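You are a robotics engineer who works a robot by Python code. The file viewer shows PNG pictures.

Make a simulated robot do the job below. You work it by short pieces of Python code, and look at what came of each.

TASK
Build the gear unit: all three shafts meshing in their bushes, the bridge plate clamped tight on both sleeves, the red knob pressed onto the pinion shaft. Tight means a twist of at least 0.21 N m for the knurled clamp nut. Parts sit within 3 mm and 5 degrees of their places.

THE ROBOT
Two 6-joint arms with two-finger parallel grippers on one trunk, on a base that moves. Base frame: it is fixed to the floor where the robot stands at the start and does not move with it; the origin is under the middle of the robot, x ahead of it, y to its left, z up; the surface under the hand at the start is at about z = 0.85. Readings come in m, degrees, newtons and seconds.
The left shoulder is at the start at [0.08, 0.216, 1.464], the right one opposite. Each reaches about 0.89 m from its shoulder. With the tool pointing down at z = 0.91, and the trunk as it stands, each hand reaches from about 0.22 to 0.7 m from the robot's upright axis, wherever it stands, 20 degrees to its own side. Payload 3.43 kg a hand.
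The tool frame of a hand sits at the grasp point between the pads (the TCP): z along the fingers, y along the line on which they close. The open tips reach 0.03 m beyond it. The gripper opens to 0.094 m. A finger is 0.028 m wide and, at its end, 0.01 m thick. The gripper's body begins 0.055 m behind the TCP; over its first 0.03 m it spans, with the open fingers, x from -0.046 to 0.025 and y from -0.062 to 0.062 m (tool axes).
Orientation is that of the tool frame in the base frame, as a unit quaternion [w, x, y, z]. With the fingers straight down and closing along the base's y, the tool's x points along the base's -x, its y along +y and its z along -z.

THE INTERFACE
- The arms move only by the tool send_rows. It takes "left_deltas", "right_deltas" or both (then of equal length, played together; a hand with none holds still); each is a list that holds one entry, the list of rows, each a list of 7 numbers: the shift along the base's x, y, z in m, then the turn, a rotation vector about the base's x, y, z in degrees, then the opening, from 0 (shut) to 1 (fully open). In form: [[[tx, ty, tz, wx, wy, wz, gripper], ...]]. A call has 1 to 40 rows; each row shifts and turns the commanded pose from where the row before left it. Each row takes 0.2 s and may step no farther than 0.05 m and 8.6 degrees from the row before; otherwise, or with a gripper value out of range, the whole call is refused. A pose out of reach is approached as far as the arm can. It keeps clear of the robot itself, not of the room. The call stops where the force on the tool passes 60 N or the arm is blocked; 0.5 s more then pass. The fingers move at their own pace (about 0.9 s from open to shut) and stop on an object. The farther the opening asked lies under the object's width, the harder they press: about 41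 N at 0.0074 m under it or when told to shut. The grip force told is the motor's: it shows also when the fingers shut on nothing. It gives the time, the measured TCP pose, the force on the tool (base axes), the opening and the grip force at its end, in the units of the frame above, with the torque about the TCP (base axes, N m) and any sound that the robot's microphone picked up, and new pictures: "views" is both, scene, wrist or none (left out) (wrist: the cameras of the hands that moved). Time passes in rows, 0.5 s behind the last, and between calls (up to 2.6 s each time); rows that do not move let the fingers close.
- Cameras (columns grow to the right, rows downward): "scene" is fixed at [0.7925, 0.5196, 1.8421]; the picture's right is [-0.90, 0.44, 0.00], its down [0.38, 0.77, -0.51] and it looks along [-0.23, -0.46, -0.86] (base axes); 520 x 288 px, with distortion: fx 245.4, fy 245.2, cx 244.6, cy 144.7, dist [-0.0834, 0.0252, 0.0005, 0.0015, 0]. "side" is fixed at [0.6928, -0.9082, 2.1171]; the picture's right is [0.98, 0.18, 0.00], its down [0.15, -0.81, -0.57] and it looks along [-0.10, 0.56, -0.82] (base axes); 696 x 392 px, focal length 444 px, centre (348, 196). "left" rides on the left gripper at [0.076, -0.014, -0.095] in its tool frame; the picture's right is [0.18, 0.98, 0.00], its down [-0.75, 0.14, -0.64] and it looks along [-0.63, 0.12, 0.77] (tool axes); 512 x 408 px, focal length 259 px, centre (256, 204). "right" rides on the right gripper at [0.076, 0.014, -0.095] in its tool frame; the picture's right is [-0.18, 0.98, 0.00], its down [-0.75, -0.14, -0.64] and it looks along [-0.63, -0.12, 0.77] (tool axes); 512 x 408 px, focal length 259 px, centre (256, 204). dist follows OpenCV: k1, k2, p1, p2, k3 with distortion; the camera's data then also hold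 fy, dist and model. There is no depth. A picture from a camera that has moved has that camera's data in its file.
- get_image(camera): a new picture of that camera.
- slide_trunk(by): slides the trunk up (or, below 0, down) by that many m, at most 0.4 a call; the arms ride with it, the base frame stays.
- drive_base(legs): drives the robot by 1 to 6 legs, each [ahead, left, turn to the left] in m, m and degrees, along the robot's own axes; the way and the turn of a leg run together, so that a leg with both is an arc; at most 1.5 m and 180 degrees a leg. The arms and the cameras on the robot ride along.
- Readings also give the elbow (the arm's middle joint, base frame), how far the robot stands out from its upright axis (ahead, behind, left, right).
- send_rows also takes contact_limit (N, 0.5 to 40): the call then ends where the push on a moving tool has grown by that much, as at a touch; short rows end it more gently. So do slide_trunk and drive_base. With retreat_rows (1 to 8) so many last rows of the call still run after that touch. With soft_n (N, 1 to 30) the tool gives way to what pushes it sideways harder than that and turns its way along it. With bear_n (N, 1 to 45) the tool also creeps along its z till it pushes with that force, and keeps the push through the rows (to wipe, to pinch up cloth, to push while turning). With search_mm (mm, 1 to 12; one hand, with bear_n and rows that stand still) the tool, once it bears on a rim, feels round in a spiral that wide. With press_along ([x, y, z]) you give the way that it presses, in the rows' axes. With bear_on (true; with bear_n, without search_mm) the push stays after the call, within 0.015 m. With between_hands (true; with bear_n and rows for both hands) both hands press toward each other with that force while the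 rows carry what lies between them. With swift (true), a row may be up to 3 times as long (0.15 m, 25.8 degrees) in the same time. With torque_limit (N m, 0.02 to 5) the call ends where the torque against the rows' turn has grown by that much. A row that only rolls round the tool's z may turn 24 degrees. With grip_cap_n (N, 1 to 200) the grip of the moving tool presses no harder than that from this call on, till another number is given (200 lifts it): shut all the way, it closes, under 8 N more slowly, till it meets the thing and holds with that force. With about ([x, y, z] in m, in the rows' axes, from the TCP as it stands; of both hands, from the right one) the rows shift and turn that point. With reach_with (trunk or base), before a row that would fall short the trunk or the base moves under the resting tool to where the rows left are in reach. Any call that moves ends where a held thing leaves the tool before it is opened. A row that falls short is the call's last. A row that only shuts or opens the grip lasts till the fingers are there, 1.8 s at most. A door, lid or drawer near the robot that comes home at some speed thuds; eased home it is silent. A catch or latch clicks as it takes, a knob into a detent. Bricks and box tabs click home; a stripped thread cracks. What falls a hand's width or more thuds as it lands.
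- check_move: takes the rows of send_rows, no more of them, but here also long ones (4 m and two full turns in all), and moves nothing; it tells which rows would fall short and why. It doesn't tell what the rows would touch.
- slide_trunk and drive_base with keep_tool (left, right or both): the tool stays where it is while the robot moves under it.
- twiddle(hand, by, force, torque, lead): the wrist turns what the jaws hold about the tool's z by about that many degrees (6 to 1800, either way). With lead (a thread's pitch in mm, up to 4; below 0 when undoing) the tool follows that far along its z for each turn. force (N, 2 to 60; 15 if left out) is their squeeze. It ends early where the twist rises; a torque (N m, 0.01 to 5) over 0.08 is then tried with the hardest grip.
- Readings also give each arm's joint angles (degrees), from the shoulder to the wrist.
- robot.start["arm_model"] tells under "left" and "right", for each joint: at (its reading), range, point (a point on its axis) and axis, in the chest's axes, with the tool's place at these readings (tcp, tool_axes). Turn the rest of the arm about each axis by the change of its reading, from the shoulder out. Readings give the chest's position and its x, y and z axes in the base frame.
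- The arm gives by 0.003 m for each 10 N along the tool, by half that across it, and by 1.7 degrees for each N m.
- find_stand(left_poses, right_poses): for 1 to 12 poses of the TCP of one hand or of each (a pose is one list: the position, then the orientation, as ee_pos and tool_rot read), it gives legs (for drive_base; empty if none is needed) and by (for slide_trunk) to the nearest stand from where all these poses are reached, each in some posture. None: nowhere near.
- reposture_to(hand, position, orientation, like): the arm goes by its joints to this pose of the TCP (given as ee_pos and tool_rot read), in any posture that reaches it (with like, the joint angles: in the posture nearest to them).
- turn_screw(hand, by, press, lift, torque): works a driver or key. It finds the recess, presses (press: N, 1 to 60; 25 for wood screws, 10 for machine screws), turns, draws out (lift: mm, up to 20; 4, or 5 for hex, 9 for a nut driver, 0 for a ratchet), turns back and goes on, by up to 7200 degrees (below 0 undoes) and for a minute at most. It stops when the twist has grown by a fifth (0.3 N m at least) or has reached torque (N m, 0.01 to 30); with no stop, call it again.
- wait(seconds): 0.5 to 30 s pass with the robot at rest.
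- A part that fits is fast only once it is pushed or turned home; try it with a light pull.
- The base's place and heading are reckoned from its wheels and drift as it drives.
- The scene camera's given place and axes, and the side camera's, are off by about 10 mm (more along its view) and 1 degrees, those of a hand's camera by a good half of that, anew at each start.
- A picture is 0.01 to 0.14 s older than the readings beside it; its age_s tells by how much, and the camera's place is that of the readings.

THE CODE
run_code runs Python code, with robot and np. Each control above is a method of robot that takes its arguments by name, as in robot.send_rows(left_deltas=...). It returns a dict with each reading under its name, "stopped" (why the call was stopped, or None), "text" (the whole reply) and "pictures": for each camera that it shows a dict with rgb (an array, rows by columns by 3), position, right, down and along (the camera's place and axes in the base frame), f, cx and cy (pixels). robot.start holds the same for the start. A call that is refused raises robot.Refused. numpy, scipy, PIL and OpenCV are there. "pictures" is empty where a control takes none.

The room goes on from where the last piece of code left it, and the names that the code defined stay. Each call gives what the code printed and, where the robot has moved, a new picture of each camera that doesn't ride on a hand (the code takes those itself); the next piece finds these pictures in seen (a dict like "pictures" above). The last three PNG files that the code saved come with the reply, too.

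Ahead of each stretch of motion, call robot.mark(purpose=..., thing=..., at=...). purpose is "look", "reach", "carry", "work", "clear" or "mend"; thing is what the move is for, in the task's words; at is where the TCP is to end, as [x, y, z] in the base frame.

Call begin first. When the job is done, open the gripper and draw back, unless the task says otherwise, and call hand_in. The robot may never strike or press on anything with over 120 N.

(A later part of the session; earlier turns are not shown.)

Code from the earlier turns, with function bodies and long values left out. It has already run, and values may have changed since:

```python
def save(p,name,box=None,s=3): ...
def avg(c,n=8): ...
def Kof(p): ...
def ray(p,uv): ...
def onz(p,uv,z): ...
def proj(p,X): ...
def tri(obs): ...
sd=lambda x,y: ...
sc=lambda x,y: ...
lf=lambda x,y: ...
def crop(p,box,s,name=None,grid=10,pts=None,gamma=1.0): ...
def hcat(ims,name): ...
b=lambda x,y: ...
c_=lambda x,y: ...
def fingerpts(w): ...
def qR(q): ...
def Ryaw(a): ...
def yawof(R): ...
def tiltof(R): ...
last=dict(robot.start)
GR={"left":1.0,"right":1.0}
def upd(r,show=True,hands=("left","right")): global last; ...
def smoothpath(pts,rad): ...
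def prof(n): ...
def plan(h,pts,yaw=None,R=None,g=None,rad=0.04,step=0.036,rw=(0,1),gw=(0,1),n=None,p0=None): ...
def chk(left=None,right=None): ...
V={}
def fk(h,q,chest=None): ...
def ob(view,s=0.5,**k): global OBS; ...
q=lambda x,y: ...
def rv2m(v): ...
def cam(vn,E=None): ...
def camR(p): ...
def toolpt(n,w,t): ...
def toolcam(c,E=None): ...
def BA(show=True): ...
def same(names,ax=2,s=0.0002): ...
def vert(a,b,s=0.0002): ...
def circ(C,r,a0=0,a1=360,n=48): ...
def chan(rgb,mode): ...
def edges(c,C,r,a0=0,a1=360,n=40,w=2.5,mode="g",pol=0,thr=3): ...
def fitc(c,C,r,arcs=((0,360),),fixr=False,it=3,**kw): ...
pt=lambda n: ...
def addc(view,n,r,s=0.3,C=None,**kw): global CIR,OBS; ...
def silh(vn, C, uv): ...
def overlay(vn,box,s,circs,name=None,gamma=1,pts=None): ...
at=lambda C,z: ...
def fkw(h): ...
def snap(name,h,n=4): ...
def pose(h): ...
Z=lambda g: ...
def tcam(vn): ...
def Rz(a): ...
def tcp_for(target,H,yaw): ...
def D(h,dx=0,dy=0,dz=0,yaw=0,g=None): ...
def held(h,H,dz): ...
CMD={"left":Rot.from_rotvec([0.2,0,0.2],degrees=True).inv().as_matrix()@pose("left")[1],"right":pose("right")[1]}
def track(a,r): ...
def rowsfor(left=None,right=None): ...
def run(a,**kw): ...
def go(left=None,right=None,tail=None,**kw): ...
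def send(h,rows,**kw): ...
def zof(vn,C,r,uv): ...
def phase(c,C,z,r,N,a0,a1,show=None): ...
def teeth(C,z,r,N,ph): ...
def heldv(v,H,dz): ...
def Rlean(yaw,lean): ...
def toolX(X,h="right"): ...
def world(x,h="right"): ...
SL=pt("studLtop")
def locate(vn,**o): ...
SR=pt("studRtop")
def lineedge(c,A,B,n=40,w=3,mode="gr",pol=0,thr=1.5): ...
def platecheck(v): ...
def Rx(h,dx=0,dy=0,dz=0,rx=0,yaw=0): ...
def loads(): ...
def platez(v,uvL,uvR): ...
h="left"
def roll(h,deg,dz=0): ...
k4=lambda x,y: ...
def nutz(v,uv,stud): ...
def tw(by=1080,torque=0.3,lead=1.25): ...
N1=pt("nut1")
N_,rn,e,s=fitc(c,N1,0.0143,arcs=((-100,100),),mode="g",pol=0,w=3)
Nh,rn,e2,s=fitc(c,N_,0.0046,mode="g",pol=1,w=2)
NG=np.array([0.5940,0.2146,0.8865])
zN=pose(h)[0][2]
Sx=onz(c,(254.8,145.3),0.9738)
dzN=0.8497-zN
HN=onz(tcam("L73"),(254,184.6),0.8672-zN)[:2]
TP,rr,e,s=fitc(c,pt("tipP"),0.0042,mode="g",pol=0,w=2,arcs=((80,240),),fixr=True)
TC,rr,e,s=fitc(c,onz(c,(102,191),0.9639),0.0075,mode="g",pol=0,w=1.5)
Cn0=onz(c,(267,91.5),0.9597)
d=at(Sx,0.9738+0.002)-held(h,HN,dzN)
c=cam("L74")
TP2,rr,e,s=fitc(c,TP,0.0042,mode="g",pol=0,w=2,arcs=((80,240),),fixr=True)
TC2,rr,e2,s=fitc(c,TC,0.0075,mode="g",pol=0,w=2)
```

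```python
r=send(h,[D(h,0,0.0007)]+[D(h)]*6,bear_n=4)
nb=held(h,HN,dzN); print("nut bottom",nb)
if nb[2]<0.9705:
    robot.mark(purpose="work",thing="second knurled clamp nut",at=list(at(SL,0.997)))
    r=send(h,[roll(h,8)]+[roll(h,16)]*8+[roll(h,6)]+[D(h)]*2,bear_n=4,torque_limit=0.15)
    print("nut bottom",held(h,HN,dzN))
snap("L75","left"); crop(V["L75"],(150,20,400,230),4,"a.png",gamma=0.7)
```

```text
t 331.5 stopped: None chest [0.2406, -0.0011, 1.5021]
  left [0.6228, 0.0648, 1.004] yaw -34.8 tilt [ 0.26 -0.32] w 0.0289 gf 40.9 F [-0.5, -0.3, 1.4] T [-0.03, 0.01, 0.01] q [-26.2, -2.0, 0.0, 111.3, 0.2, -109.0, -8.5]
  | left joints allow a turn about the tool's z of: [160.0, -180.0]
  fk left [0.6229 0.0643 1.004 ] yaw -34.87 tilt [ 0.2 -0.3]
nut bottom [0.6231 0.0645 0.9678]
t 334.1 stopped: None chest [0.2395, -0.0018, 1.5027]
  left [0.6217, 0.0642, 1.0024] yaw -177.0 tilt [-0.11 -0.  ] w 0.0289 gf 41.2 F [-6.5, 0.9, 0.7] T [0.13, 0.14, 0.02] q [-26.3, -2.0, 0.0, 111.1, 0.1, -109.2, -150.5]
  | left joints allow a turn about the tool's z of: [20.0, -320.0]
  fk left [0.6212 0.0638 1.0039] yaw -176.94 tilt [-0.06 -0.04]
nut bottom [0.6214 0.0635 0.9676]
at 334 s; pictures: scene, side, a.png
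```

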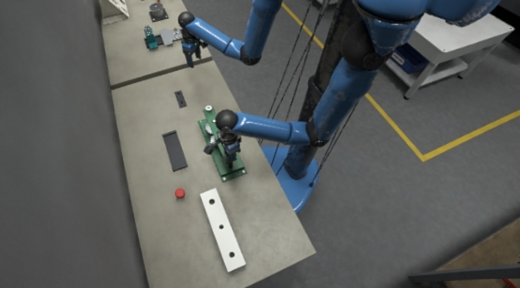

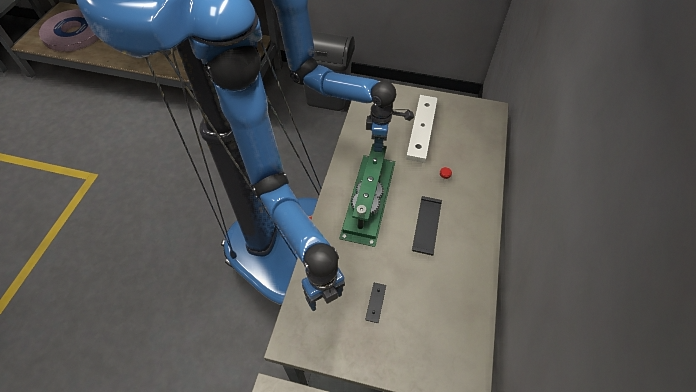

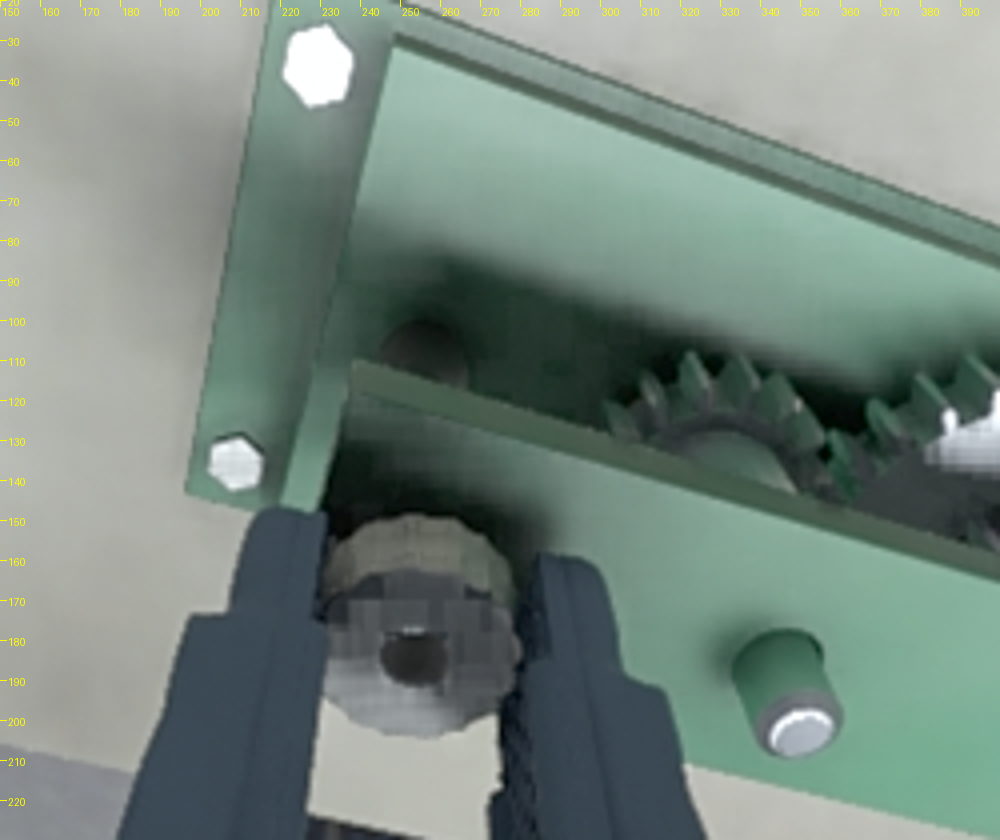

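```python
r=send(h,[D(h,-0.0006,0.0001,0.0003)])
r=tw(by=1800,lead=1.5)
snap("L76","left"); crop(V["L76"],(150,20,400,230),4,"a.png",gamma=0.7)
```

```text
t 334.5 stopped: None chest [0.2398, -0.002, 1.5027]
  left [0.6217, 0.0642, 1.0024] yaw -177.0 tilt [0. 0.] w 0.0289 gf 41.5 F [-3.7, -2.6, 1.1] T [0.17, 0.2, 0.04] q [-26.3, -2.1, 0.0, 111.2, 0.0, -109.2, -150.5]
  | left joints allow a turn about the tool's z of: [20.0, -320.0]
  fk left [0.621  0.0642 1.0037] yaw -176.91 tilt [-0.03  0.05]
t 396.0 stopped: None chest [0.2422, -0.0019, 1.5029]
  left [0.6233, 0.0651, 0.9971] yaw -177.6 tilt [-0.46  0.22] w 0.0453 gf 0.0 F [0.3, -0.3, 0.0] T [0.0, -0.01, 0.01] q [-26.4, -2.0, 0.0, 110.2, 0.0, -108.7, -151.1]
  | fingers rolled: 900.0
  | strokes: 6
[0.6228 0.0637 0.9987]
at 396 s; pictures: scene, side, a.png
```

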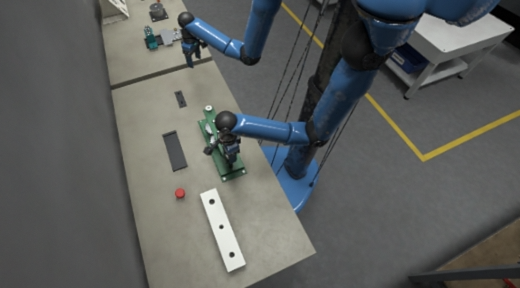

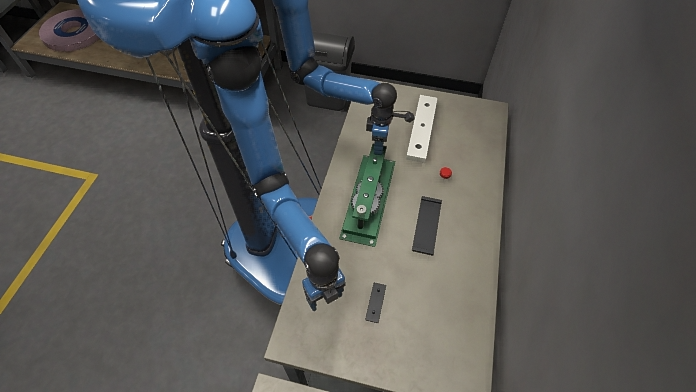

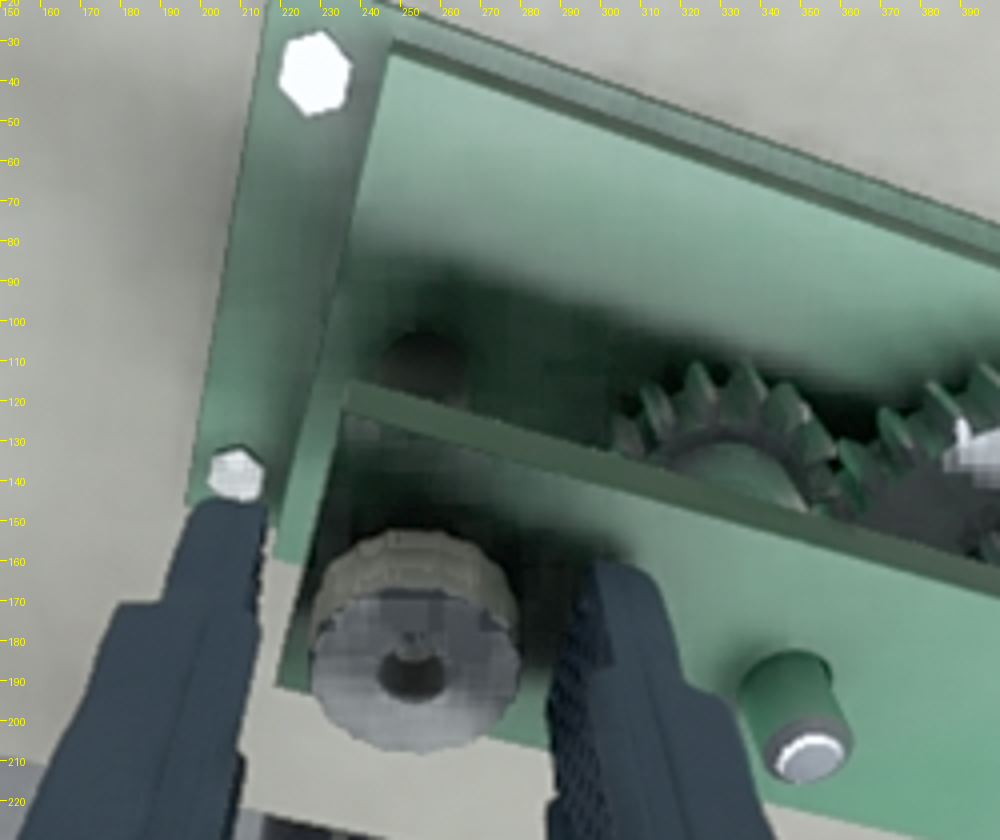

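```python
r=tw(by=1080,lead=1.25)
snap("L77","left"); crop(V["L77"],(150,20,400,230),4,"a.png",gamma=0.7)
```

```text
t 443.7 stopped: the twist at the wrist rose to the torque asked for chest [0.2422, -0.0019, 1.5029]
  left [0.6235, 0.0648, 0.9953] yaw -71.4 tilt [-0.31  0.36] w 0.0458 gf 0.1 F [-0.7, 1.0, 0.5] T [-0.05, -0.05, 0.01] q [-26.5, -2.0, 0.0, 109.8, -0.2, -108.2, -44.8]
  | fingers rolled: 433.0
  | strokes: 5
  | stopped: the twist at the wrist rose to the torque asked for
[0.6235 0.0635 0.9965]
at 444 s; pictures: scene, side, a.png
```

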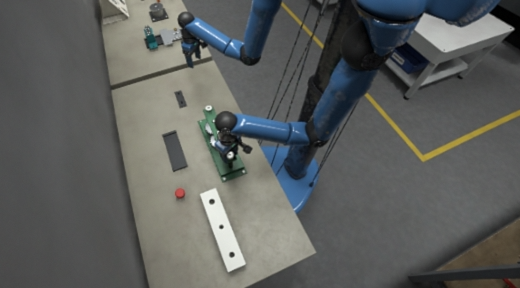

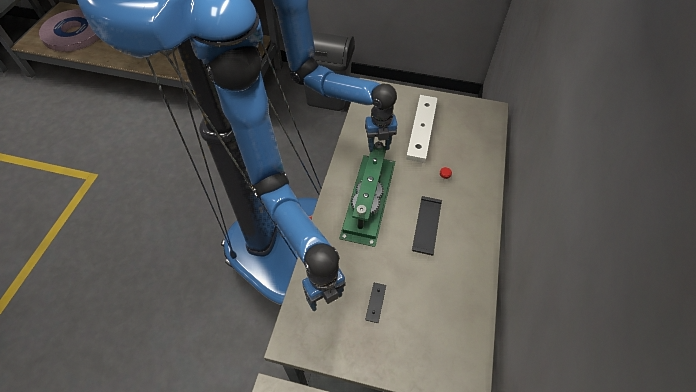

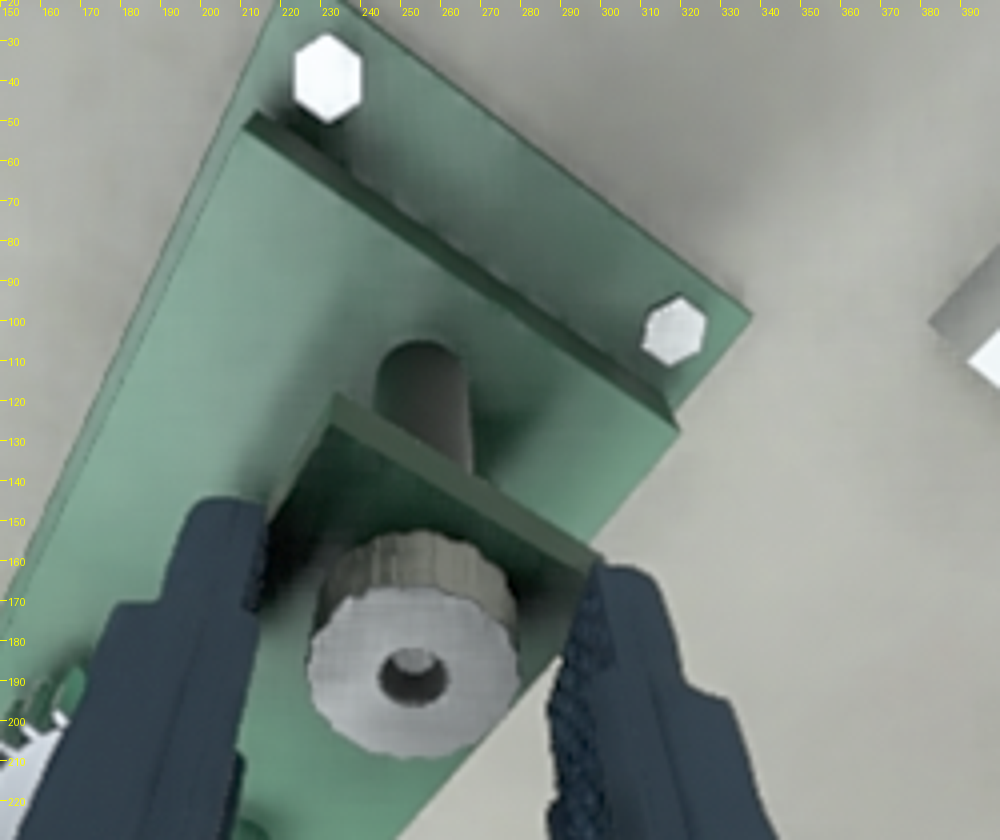

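```python
GR[h]=0.0
r=send(h,[Z(0),roll(h,0.6),roll(h,0.6),roll(h,0.4)]+[Z(0)]*4,torque_limit=0.42)
snap("L78","left"); crop(V["L78"],(150,20,400,230),4,"a.png",gamma=0.7)
```

```text
t 446.7 stopped: None chest [0.2419, -0.0006, 1.5039]
  left [0.6234, 0.0646, 0.9951] yaw -72.6 tilt [-0.3   0.36] w 0.0285 gf 40.9 F [2.0, -1.9, 0.5] T [0.05, 0.09, 0.11] q [-26.5, -2.1, 0.0, 109.9, -0.2, -108.2, -46.2]
  | left joints allow a turn about the tool's z of: [120.0, -210.0]
  fk left [0.6225 0.0652 0.9973] yaw -72.75 tilt [-0.3   0.37]
at 447 s; pictures: scene, side, a.png
```

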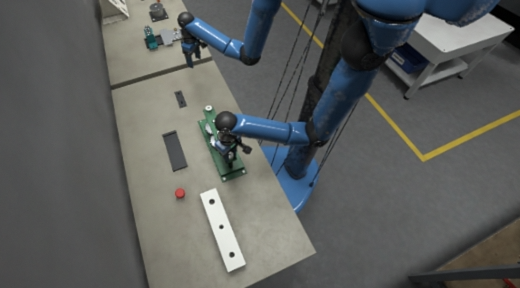

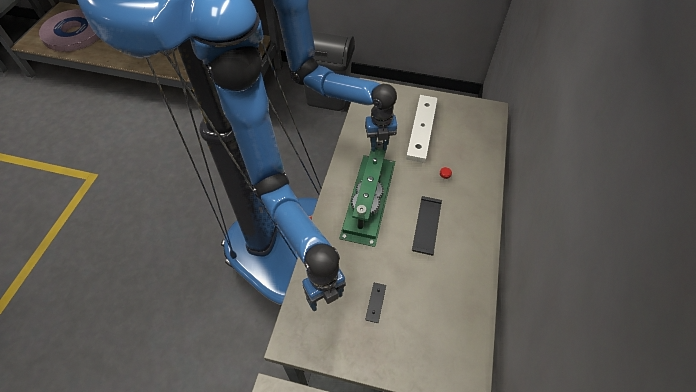

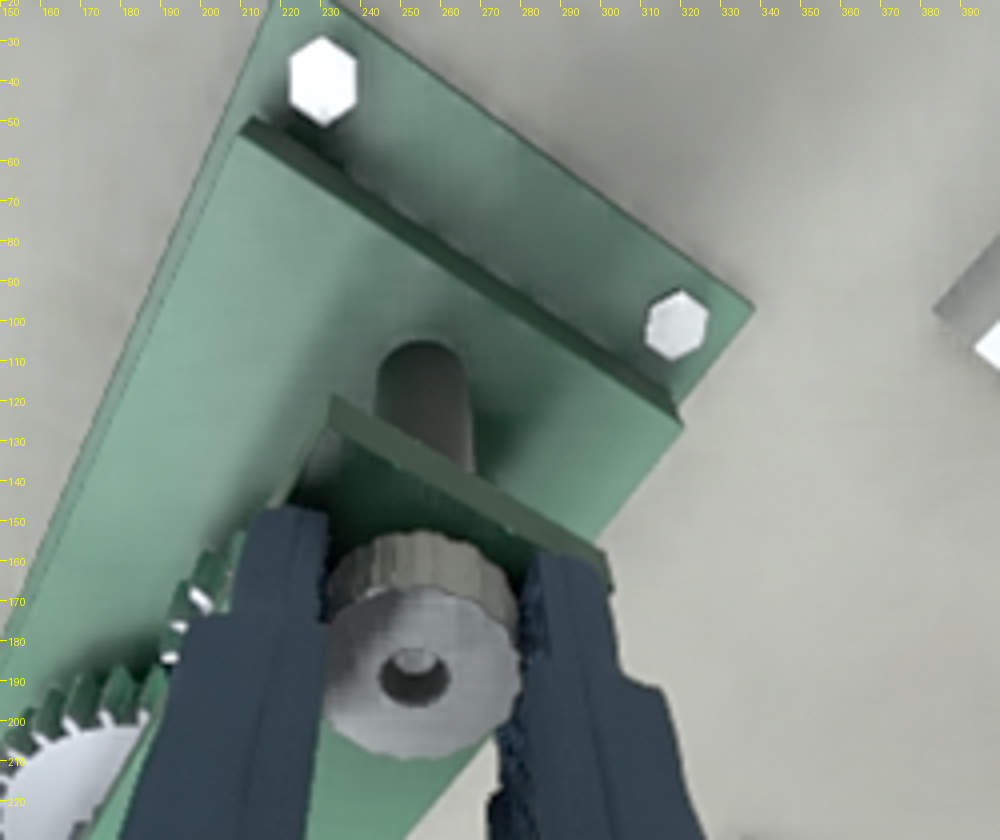

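```python
r=send(h,[roll(h,0.75)]*4+[Z(0)]*4,torque_limit=0.28)
snap("L79","left"); hcat([crop(V[v],(222,145,287,215),8,gamma=0.7) for v in("L78","L79")],"a.png")
```

```text
t 449.6 stopped: None chest [0.2421, -0.001, 1.5017]
  left [0.6234, 0.0646, 0.9951] yaw -75.9 tilt [-0.29  0.37] w 0.0285 gf 41.4 F [-0.5, 0.1, 0.0] T [-0.06, -0.19, 0.08] q [-26.5, -2.0, 0.0, 109.8, -0.2, -108.2, -49.3]
  | left joints allow a turn about the tool's z of: [120.0, -220.0]
  fk left [0.6234 0.0644 0.9953] yaw -75.85 tilt [-0.27  0.35]
at 450 s; pictures: scene, side, a.png
```

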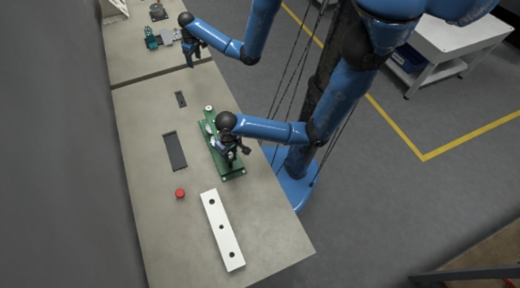

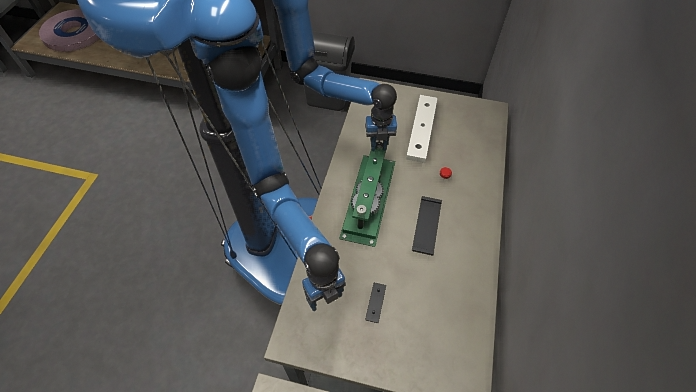

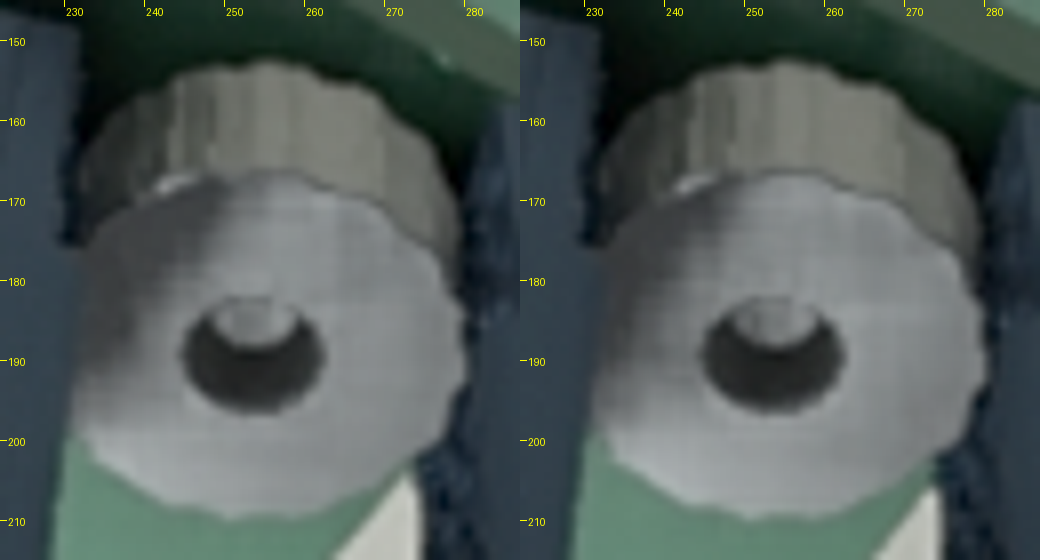

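```python
r=upd(robot.wait(seconds=0.5),hands=["left"])
r=send(h,[roll(h,1.5)]*5,torque_limit=0.18)
```

```text
t 450.1 stopped: None chest [0.2421, -0.001, 1.5017]
  left [0.6234, 0.0646, 0.9951] yaw -75.9 tilt [-0.29  0.37] w 0.0285 gf 40.9 F [-1.3, 0.1, -0.5] T [-0.07, -0.21, 0.09] q [-26.5, -2.0, 0.0, 109.8, -0.2, -108.2, -49.3]
t 451.0 stopped: stopped in row 2 (left hand): the torque grew by the amount asked; the commanded pose is now the measured one chest [0.2417, -0.0008, 1.5018]
  left [0.6234, 0.0646, 0.9951] yaw -76.9 tilt [-0.22  0.46] w 0.0285 gf 40.6 F [-1.4, 0.3, 0.3] T [-0.05, 0.01, -0.16] q [-26.5, -2.0, 0.0, 109.7, -0.3, -108.1, -50.4]
  | left joints allow a turn about the tool's z of: [120.0, -220.0]
  | stopped in row 2 (left hand): the torque grew by the amount asked; the commanded pose is now the measured one
  fk left [0.6234 0.0648 0.9949] yaw -76.92 tilt [-0.22  0.43]
at 451 s; pictures: scene, side
```

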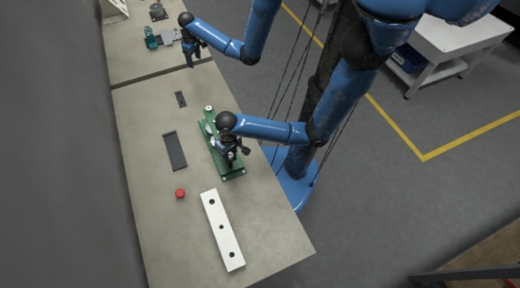

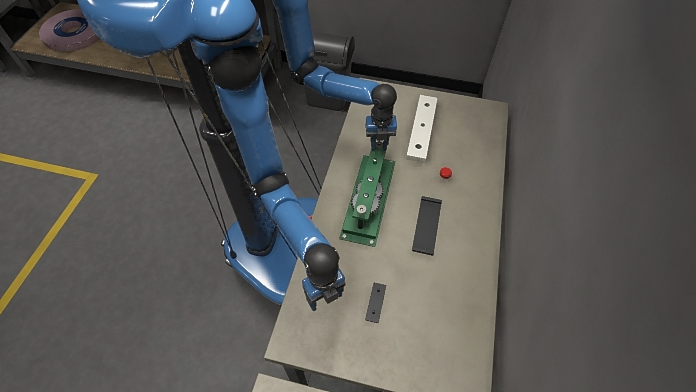

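```python
for k,n in enumerate((8,3,3,3)):
    r=robot.send_rows(left_deltas=[[list(map(float,roll(h,0.1)))]*n+[Z(0)]*3]); upd(r,False)
    print(n,"q7",r["left_joint angles"][6],"yaw %.2f"%yawof(pose(h)[1]),"T",r["left_wrist_torque"],r["stopped"])
    if r["left_wrist_torque"][2]>0.27: break
CMD[h]=pose(h)[1]
```

```text
8 q7 -50.5 yaw -77.02 T [0.18, 0.1, 0.18] None
3 q7 -50.8 yaw -77.42 T [0.05, 0.14, 0.14] None
3 q7 -51.0 yaw -77.62 T [0.07, 0.06, 0.15] None
3 q7 -51.3 yaw -77.91 T [0.09, 0.11, 0.17] None
at 458 s; pictures: scene, side
```

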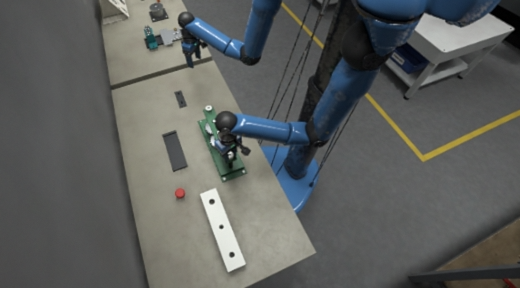

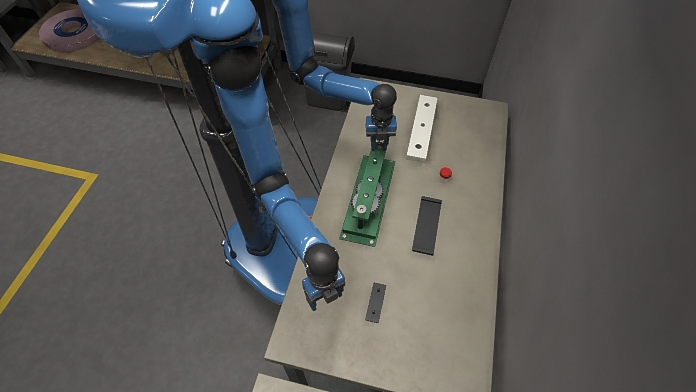

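```python
def slowread(n=8,reps=1):
    out=[]
    for k in range(reps):
        r=robot.send_rows(left_deltas=[[list(map(float,roll(h,0.1)))]*(n if k==0 else 3)+[Z(0)]*3]); upd(r,False)
        print(" slow: q7",r["left_joint angles"][6],"F",r["left_wrist_force"],"T",r["left_wrist_torque"],r["stopped"]); out.append(r["left_wrist_torque"][2])
    CMD[h]=pose(h)[1]; return out
snap("L80","left")
r=send(h,[roll(h,1.5)]*10,torque_limit=0.35)
slowread(8,2)
snap("L81","left"); hcat([crop(V[v],(222,145,287,215),7,gamma=0.7) for v in("L79","L80","L81")],"a.png")
```

```text
t 460.6 stopped: None chest [0.2426, -0.0011, 1.5019]
  left [0.6232, 0.0645, 0.9951] yaw -92.4 tilt [-0.15  0.49] w 0.0285 gf 41.0 F [-2.2, -0.2, -0.4] T [0.04, 0.04, 0.36] q [-26.7, -2.0, 0.0, 109.7, -0.5, -108.0, -65.9]
  | left joints allow a turn about the tool's z of: [100.0, -230.0]
  fk left [0.6245 0.0639 0.9951] yaw -92.55 tilt [-0.03  0.55]
 slow: q7 -67.1 F [-0.6, 0.0, 0.0] T [-0.12, -0.22, 0.16] None
 slow: q7 -67.2 F [-1.2, -0.1, 0.4] T [0.07, 0.14, 0.1] None
at 464 s; pictures: scene, side, a.png
```

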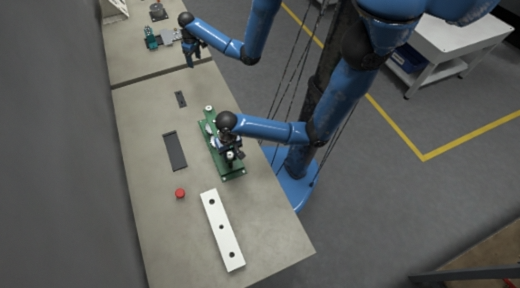

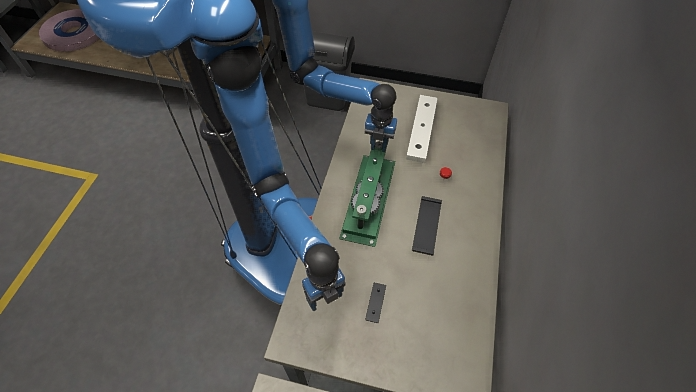

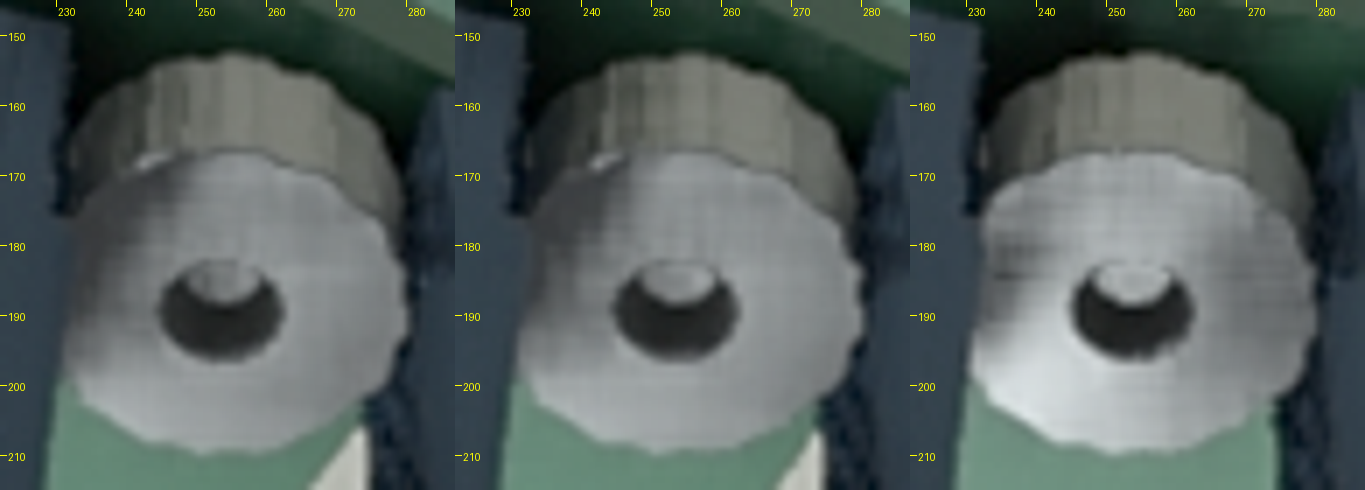

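```python
robot.mark(purpose="clear",thing="second knurled clamp nut",at=list(at(SL,1.03)))
r=send(h,[D(h,g=0.5),D(h,dz=0.012,g=0.5),D(h,dz=0.021,g=0.5)])
snap("L82","left")
KN=pt("knob"); print(KN)
robot.mark(purpose="reach",thing="red knob and right clamp nut",at=list(at(KN,0.886)))
r=go(left=dict(pts=[[0.72,0.07,1.03],at(KN,0.975)],yaw=-15,g=0.68,rad=0.05),right=dict(pts=[[0.59,-0.32,1.03],at(SR,1.028)],yaw=10,g=0.52,rad=0.05),tail=dict(left=[Z(0.68)],right=[Z(0.52)]))
snap("R83","right"); snap("L83","left")
hcat([overlay("R83",(200,90,330,200),5,[(at(SR,0.978),0.0147)],gamma=0.8),overlay("L83",(200,70,320,180),5,[(KN,0.02)])],"a.png")
crop(V["L82"],(150,20,400,270),4,"b.png",gamma=0.7)
```

```text
t 465.6 stopped: None chest [0.2417, -0.0001, 1.5014]
  left [0.6224, 0.0642, 1.0283] yaw -94.3 tilt [-0.06  0.57] w 0.0466 gf 0.0 F [-0.7, -0.5, -0.1] T [0.02, 0.02, 0.02] q [-26.7, -0.9, 0.0, 114.5, -0.5, -113.9, -67.7]
  | left joints allow a turn about the tool's z of: [100.0, -240.0]
  fk left [0.6225 0.0654 1.0269] yaw -94.31 tilt [-0.06  0.56]
[0.8663 0.078  0.8664]
t 469.3 stopped: None chest [0.2418, 0.0001, 1.5014]
  left [0.8678, 0.0784, 0.9748] yaw -15.5 tilt [-0.05 -0.34] w 0.0638 gf 0.1 F [1.3, -0.4, 0.8] T [0.0, -0.02, -0.02] q [-13.9, 36.9, 0.0, 50.0, 0.3, -86.8, -1.5]
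  right [0.6067, -0.2007, 1.0279] yaw 10.2 tilt [ 0.12 -0.1 ] w 0.049 gf 0.0 F [1.1, 0.0, 0.3] T [0.02, 0.0, 0.0] q [-3.6, -8.9, 0.0, 122.8, -0.1, -113.9, -6.9]
  | left joints allow a turn about the tool's z of: [170.0, -170.0]
  | right joints allow a turn about the tool's z of: [170.0, -160.0]
  fk left [0.8675 0.0784 0.9748] yaw -15.49 tilt [ 0.02 -0.31]
  fk right [ 0.6064 -0.1985  1.0276] yaw 10.36 tilt [ 0.01 -0.09]
at 469 s; pictures: scene, side, a.png, b.png
```

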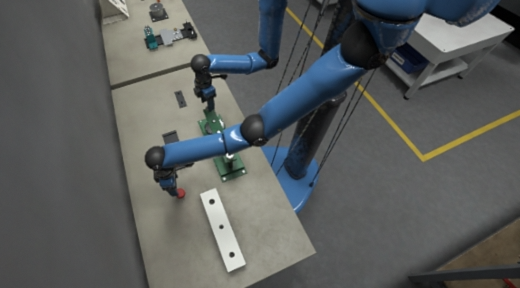

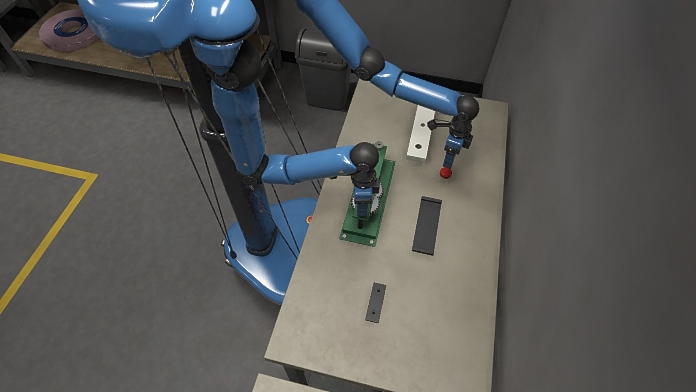

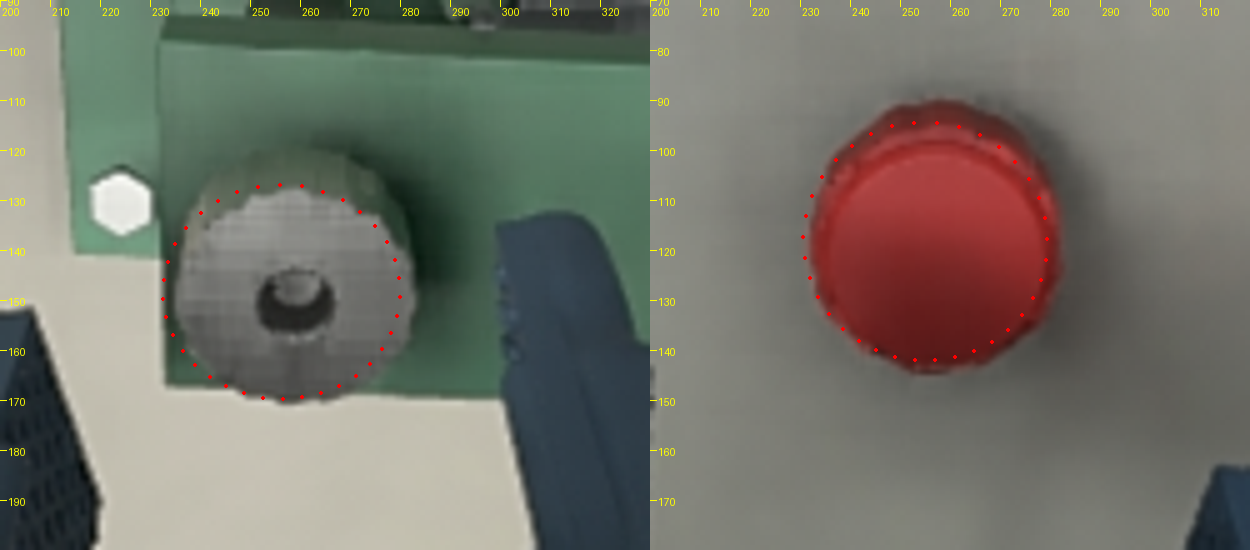

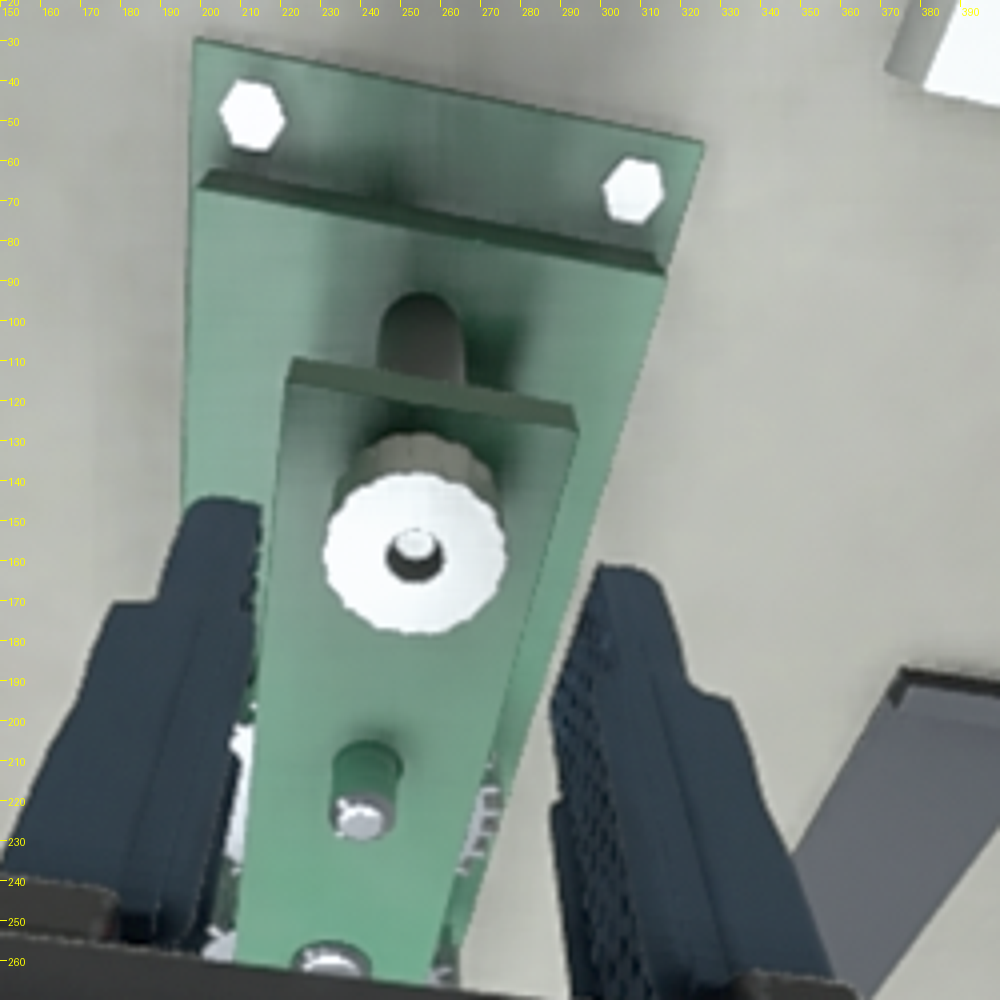

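```python
h="right"; NR=onz(cam("R83"),(259,150.3),0.978); print(NR)
robot.mark(purpose="reach",thing="knurled clamp nut",at=list(at(NR,0.998)))
r=go(right=dict(pts=[at(NR,1.015),at(NR,0.998)],yaw=10,g=0.46,step=0.012),tail=dict(right=[Z(0.46),Z(0)]))
snap("R84","right")
if 0.026<last["right_width"]<0.031:
    robot.mark(purpose="work",thing="knurled clamp nut",at=list(at(NR,0.998)))
    r=send(h,[roll(h,1.5)]*8,torque_limit=0.4)
snap("R85","right"); hcat([crop(V[v],(215,135,300,215),7,gamma=0.7) for v in("R84","R85")],"a.png")
```

```text
[ 0.6076 -0.1972  0.978 ]
t 471.2 stopped: None chest [0.2409, -0.0023, 1.5021]
  right [0.6069, -0.1974, 0.9968] yaw 10.2 tilt [ 0.01 -0.11] w 0.0286 gf 40.6 F [1.4, -2.1, -0.3] T [0.01, 0.01, 0.03] q [-4.0, -9.8, 0.0, 118.2, -0.1, -108.4, -6.5]
  | right joints allow a turn about the tool's z of: [170.0, -160.0]
  fk right [ 0.6071 -0.1987  0.9988] yaw 10.37 tilt [-0.02 -0.08]
t 474.0 stopped: None chest [0.2409, -0.0023, 1.5021]
  right [0.607, -0.1978, 0.9968] yaw -1.1 tilt [-0.12 -0.11] w 0.0286 gf 41.1 F [1.1, -1.9, 1.0] T [-0.06, -0.01, 0.33] q [-3.9, -9.8, 0.0, 118.1, -0.1, -108.5, 5.0]
  | right joints allow a turn about the tool's z of: [160.0, -170.0]
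  fk right [ 0.6066 -0.1992  0.9983] yaw -1.23 tilt [-0.21 -0.1 ]
at 474 s; pictures: scene, side, a.png
```

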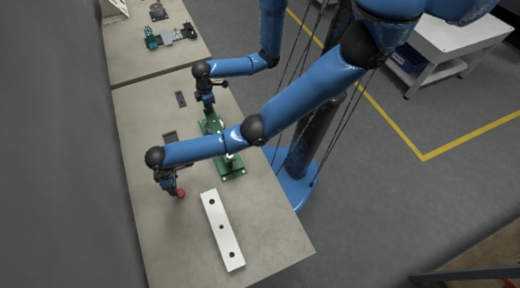

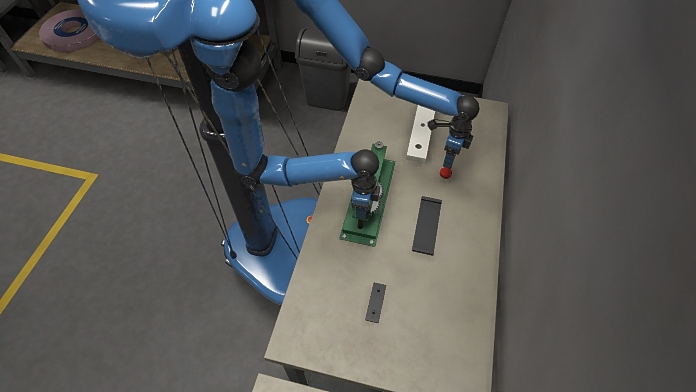

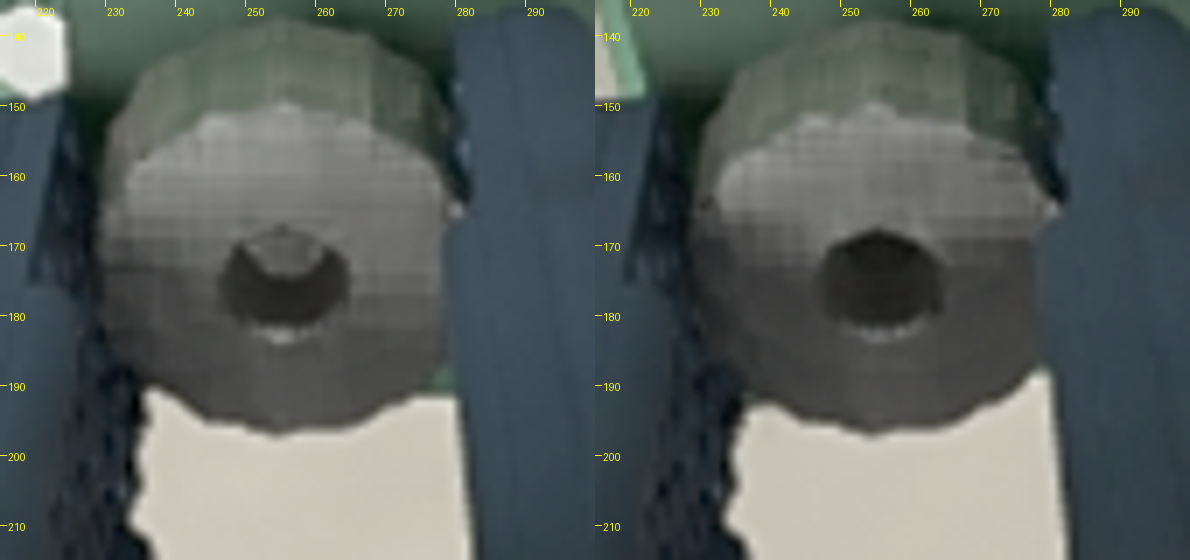

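```python
robot.mark(purpose="clear",thing="knurled clamp nut",at=[0.58,-0.42,1.03])
r=send(h,[D(h,g=0.5),D(h,dz=0.012,g=0.5),D(h,dz=0.019,g=0.5)])
snap("R86","right")
r=go(right=dict(pts=[[0.58,-0.42,1.028]],yaw=-20,g=1.0))
h="left"; robot.mark(purpose="reach",thing="red knob",at=list(at(KN,0.886)))
r=upd(robot.slide_trunk(by=-0.045))
snap("L87","left"); c=cam("L87")
for v in("L83","L87"):
    K_,rk,e,s=fitc(cam(v),KN+[0.001,0.001,0],0.0183,mode="rg",pol=0,w=2,arcs=((120,220),)); print(v,K_,2*rk,s)
hcat([crop(V["L87"],(205,95,305,195),7),crop(V["L37"],(395,228,440,272),10),crop(V["R7"],(18,228,85,278),8)],"a.png")
```

```text
t 475.5 stopped: None chest [0.2416, 0.0005, 1.502]
  right [0.6069, -0.1978, 1.0317] yaw -1.7 tilt [-0.   -0.11] w 0.047 gf 0.0 F [1.1, 0.5, 0.5] T [0.02, 0.0, -0.01] q [-3.8, -8.5, 0.0, 123.0, -0.1, -114.5, 5.4]
  | right joints allow a turn about the tool's z of: [160.0, -170.0]
  fk right [ 0.6077 -0.1971  1.0314] yaw -1.74 tilt [ 0.02 -0.1 ]
t 477.7 stopped: None chest [0.2417, 0.0003, 1.502]
  right [0.5797, -0.4218, 1.0267] yaw -19.9 tilt [-0.3   0.29] w 0.0919 gf 0.0 F [-0.3, -0.9, -1.1] T [0.02, 0.02, 0.0] q [38.3, -1.9, 0.0, 115.6, 0.0, -114.0, -18.5]
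  | right joints allow a turn about the tool's z of: [190.0, -150.0]
  fk right [ 0.5792 -0.4202  1.0275] yaw -19.90 tilt [-0.23  0.18]
t 478.8 stopped: None chest [0.2402, 0.0, 1.4562]
  left [0.8666, 0.0769, 0.9316] yaw -15.5 tilt [-0.05 -0.34] w 0.0638 gf 0.0 F [-0.5, -1.1, -0.3] T [0.02, -0.03, 0.02] q [-13.8, 36.8, 0.0, 50.3, 0.3, -87.0, -1.6]
  right [0.5803, -0.4207, 0.983] yaw -19.9 tilt [-0.32  0.17] w 0.0919 gf 0.0 F [0.5, 0.1, 0.5] T [0.02, -0.01, -0.01] q [38.2, -1.9, 0.0, 115.5, -0.1, -113.8, -18.4]
L83 [0.8703 0.0786 0.8664] 0.04760672711894989 8.216534054100841e-05
L87 [0.8672 0.08   0.8664] 0.03699021613544458 0.00019275083506957766
at 479 s; pictures: scene, side, a.png
```

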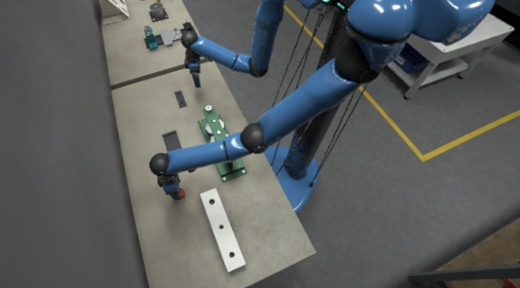

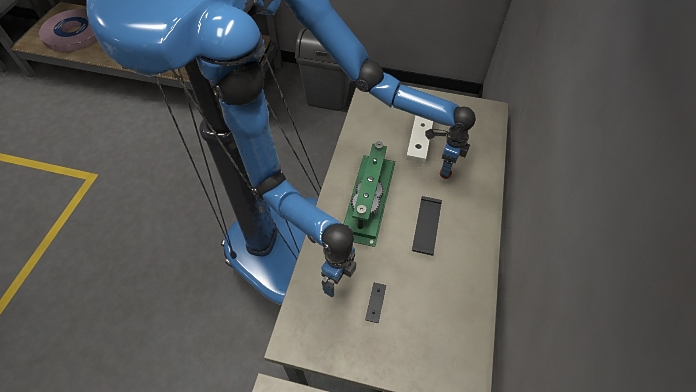

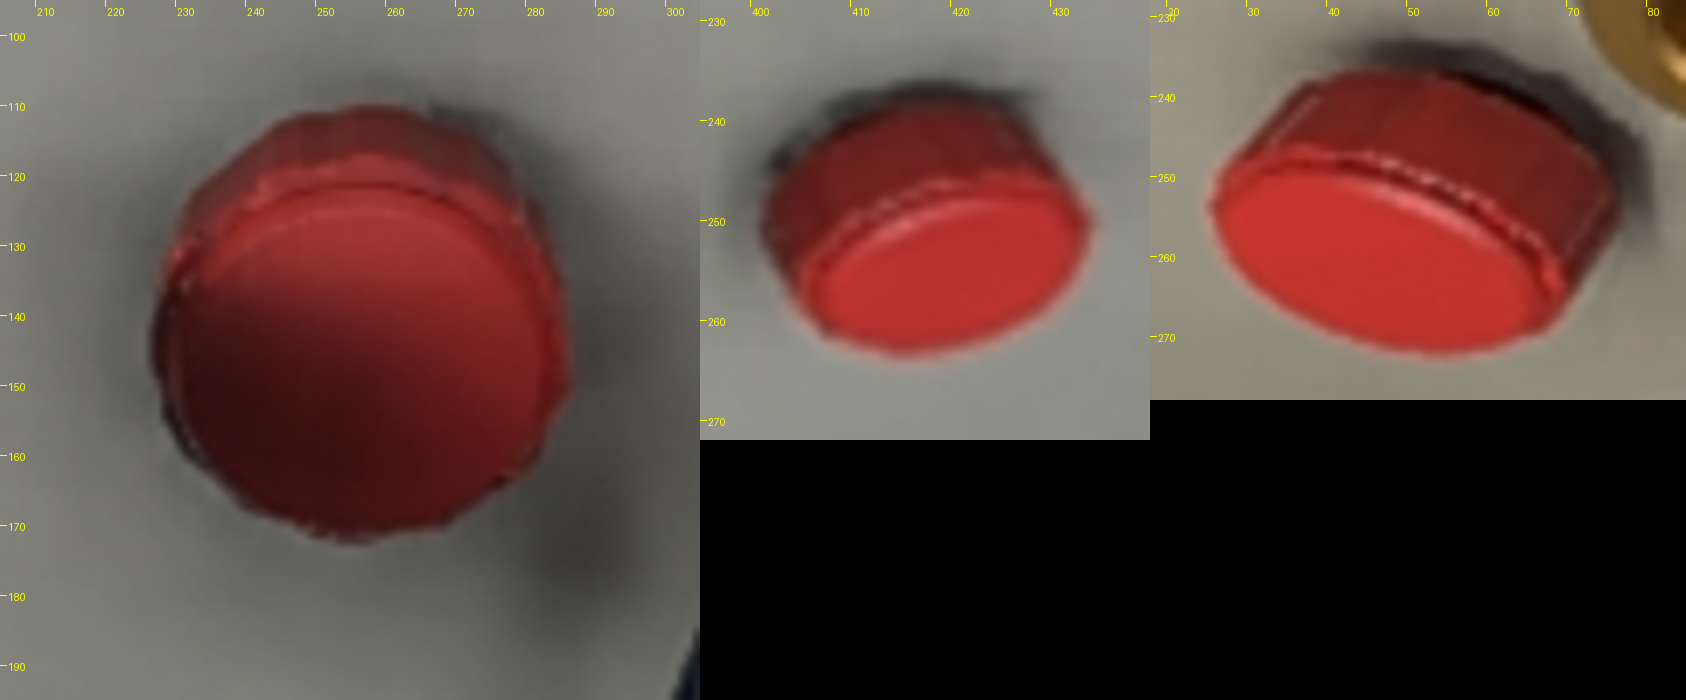

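```python
K,e=tri([(cam("L87"),(255.5,146.8)),(cam("L37"),(419.3,255.6)),(cam("R7"),(47,260.7)),(cam("L83"),(256.5,121.5))]); print(K,e)
c=cam("L87"); Kc=onz(c,(255.5,146.8),K[2]); print(Kc)
Kr,rk,e,s=fitc(c,at(Kc,K[2]-0.002),0.02,mode="rg",pol=-1,w=2,arcs=((-120,95),)); print("rim",Kr,2*rk,s)
print("rim top",zof("L87",Kr,rk,(257,116.7)),"bottom",zof("L87",Kr,rk,(257.5,109.8)))
print("from afar: rim top",zof("R7",K,rk,(55,249.3)),"bottom",zof("R7",K,rk,(58,238.7)),"| L37",zof("L37",K,rk,(416,246.6)),zof("L37",K,rk,(414,238.8)))
```

```text
[0.8657 0.079  0.8713] [array([-1.2,  2.6]), array([ 0.7, -0.9]), array([0.4, 0.1]), array([-0.4, -0.2])]
[0.8639 0.08   0.8713]
rim [0.8647 0.0807 0.8693] 0.04027347606753633 0.00020220063121200867
rim top (np.float64(0.8683), np.float64(174.7)) bottom (np.float64(0.8563), np.float64(174.0))
from afar: rim top (np.float64(0.8685), np.float64(-147.9)) bottom (np.float64(0.8563), np.float64(-137.0)) | L37 (np.float64(0.8696), np.float64(-152.6)) (np.float64(0.8559), np.float64(-161.8))
at 479 s; pictures: none, as the robot has not moved
```

```python
KG=np.array([0.8645,0.0805,0.888])
r=go(left=dict(pts=[at(KG,0.915),KG],yaw=-15,g=0.62,step=0.014),tail=dict(left=[Z(0.62),Z(0)]))
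zK=pose(h)[0][2]; snap("L88","left"); crop(V["L88"],(195,120,315,230),7,"a.png",gamma=0.8)
if 0.037<last["left_width"]<0.043:
    TPn=pt("tipP"); robot.mark(purpose="carry",thing="red knob",at=list(at(TPn,1.005)))
    r=upd(robot.slide_trunk(by=0.048),hands=["left"])
    r=go(left=dict(pts=[[0.80,0.06,1.0],[0.70,0.02,1.036],at(TPn,1.036)+Rz(-45)@[0.014,0,0]],yaw=-45,rad=0.05),tail=dict(left=[Z(0)]*2))
    snap("L89","left")
    overlay("L89",(0,40,400,280),3.2,[(TPn,0.004),(pt("tipC"),0.0075),(at(SR,0.9597),0.0147)],"b.png",gamma=0.8)
```

```text
t 481.3 stopped: None chest [0.2406, -0.0001, 1.4562]
  left [0.8655, 0.0796, 0.8893] yaw -15.2 tilt [-0.16 -0.33] w 0.0406 gf 41.4 F [-0.9, 0.0, 1.2] T [-0.01, 0.02, -0.02] q [-13.8, 39.7, 0.0, 37.0, 0.3, -76.8, -1.2]
  | left joints allow a turn about the tool's z of: [170.0, -170.0]
  fk left [0.8641 0.0797 0.8871] yaw -15.04 tilt [-0.17 -0.25]
t 482.5 stopped: None chest [0.242, -0.0004, 1.5054]
  left [0.8652, 0.079, 0.9361] yaw -15.2 tilt [-0.05 -0.34] w 0.0406 gf 40.6 F [0.8, 0.9, 0.1] T [-0.01, 0.0, 0.01] q [-13.8, 39.5, 0.0, 37.4, 0.3, -76.9, -1.2]
t 485.2 stopped: None chest [0.2414, -0.0005, 1.5042]
  left [0.6285, -0.01, 1.0364] yaw -45.0 tilt [ 0.23 -0.34] w 0.0406 gf 41.4 F [0.5, -0.1, -0.3] T [-0.05, 0.01, 0.02] q [-35.9, 5.8, 0.0, 107.9, 0.2, -113.2, -9.1]
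  | left joints allow a turn about the tool's z of: [160.0, -180.0]
  fk left [ 0.6292 -0.0094  1.0364] yaw -45.19 tilt [ 0.3  -0.44]
at 485 s; pictures: scene, side, a.png, b.png
```

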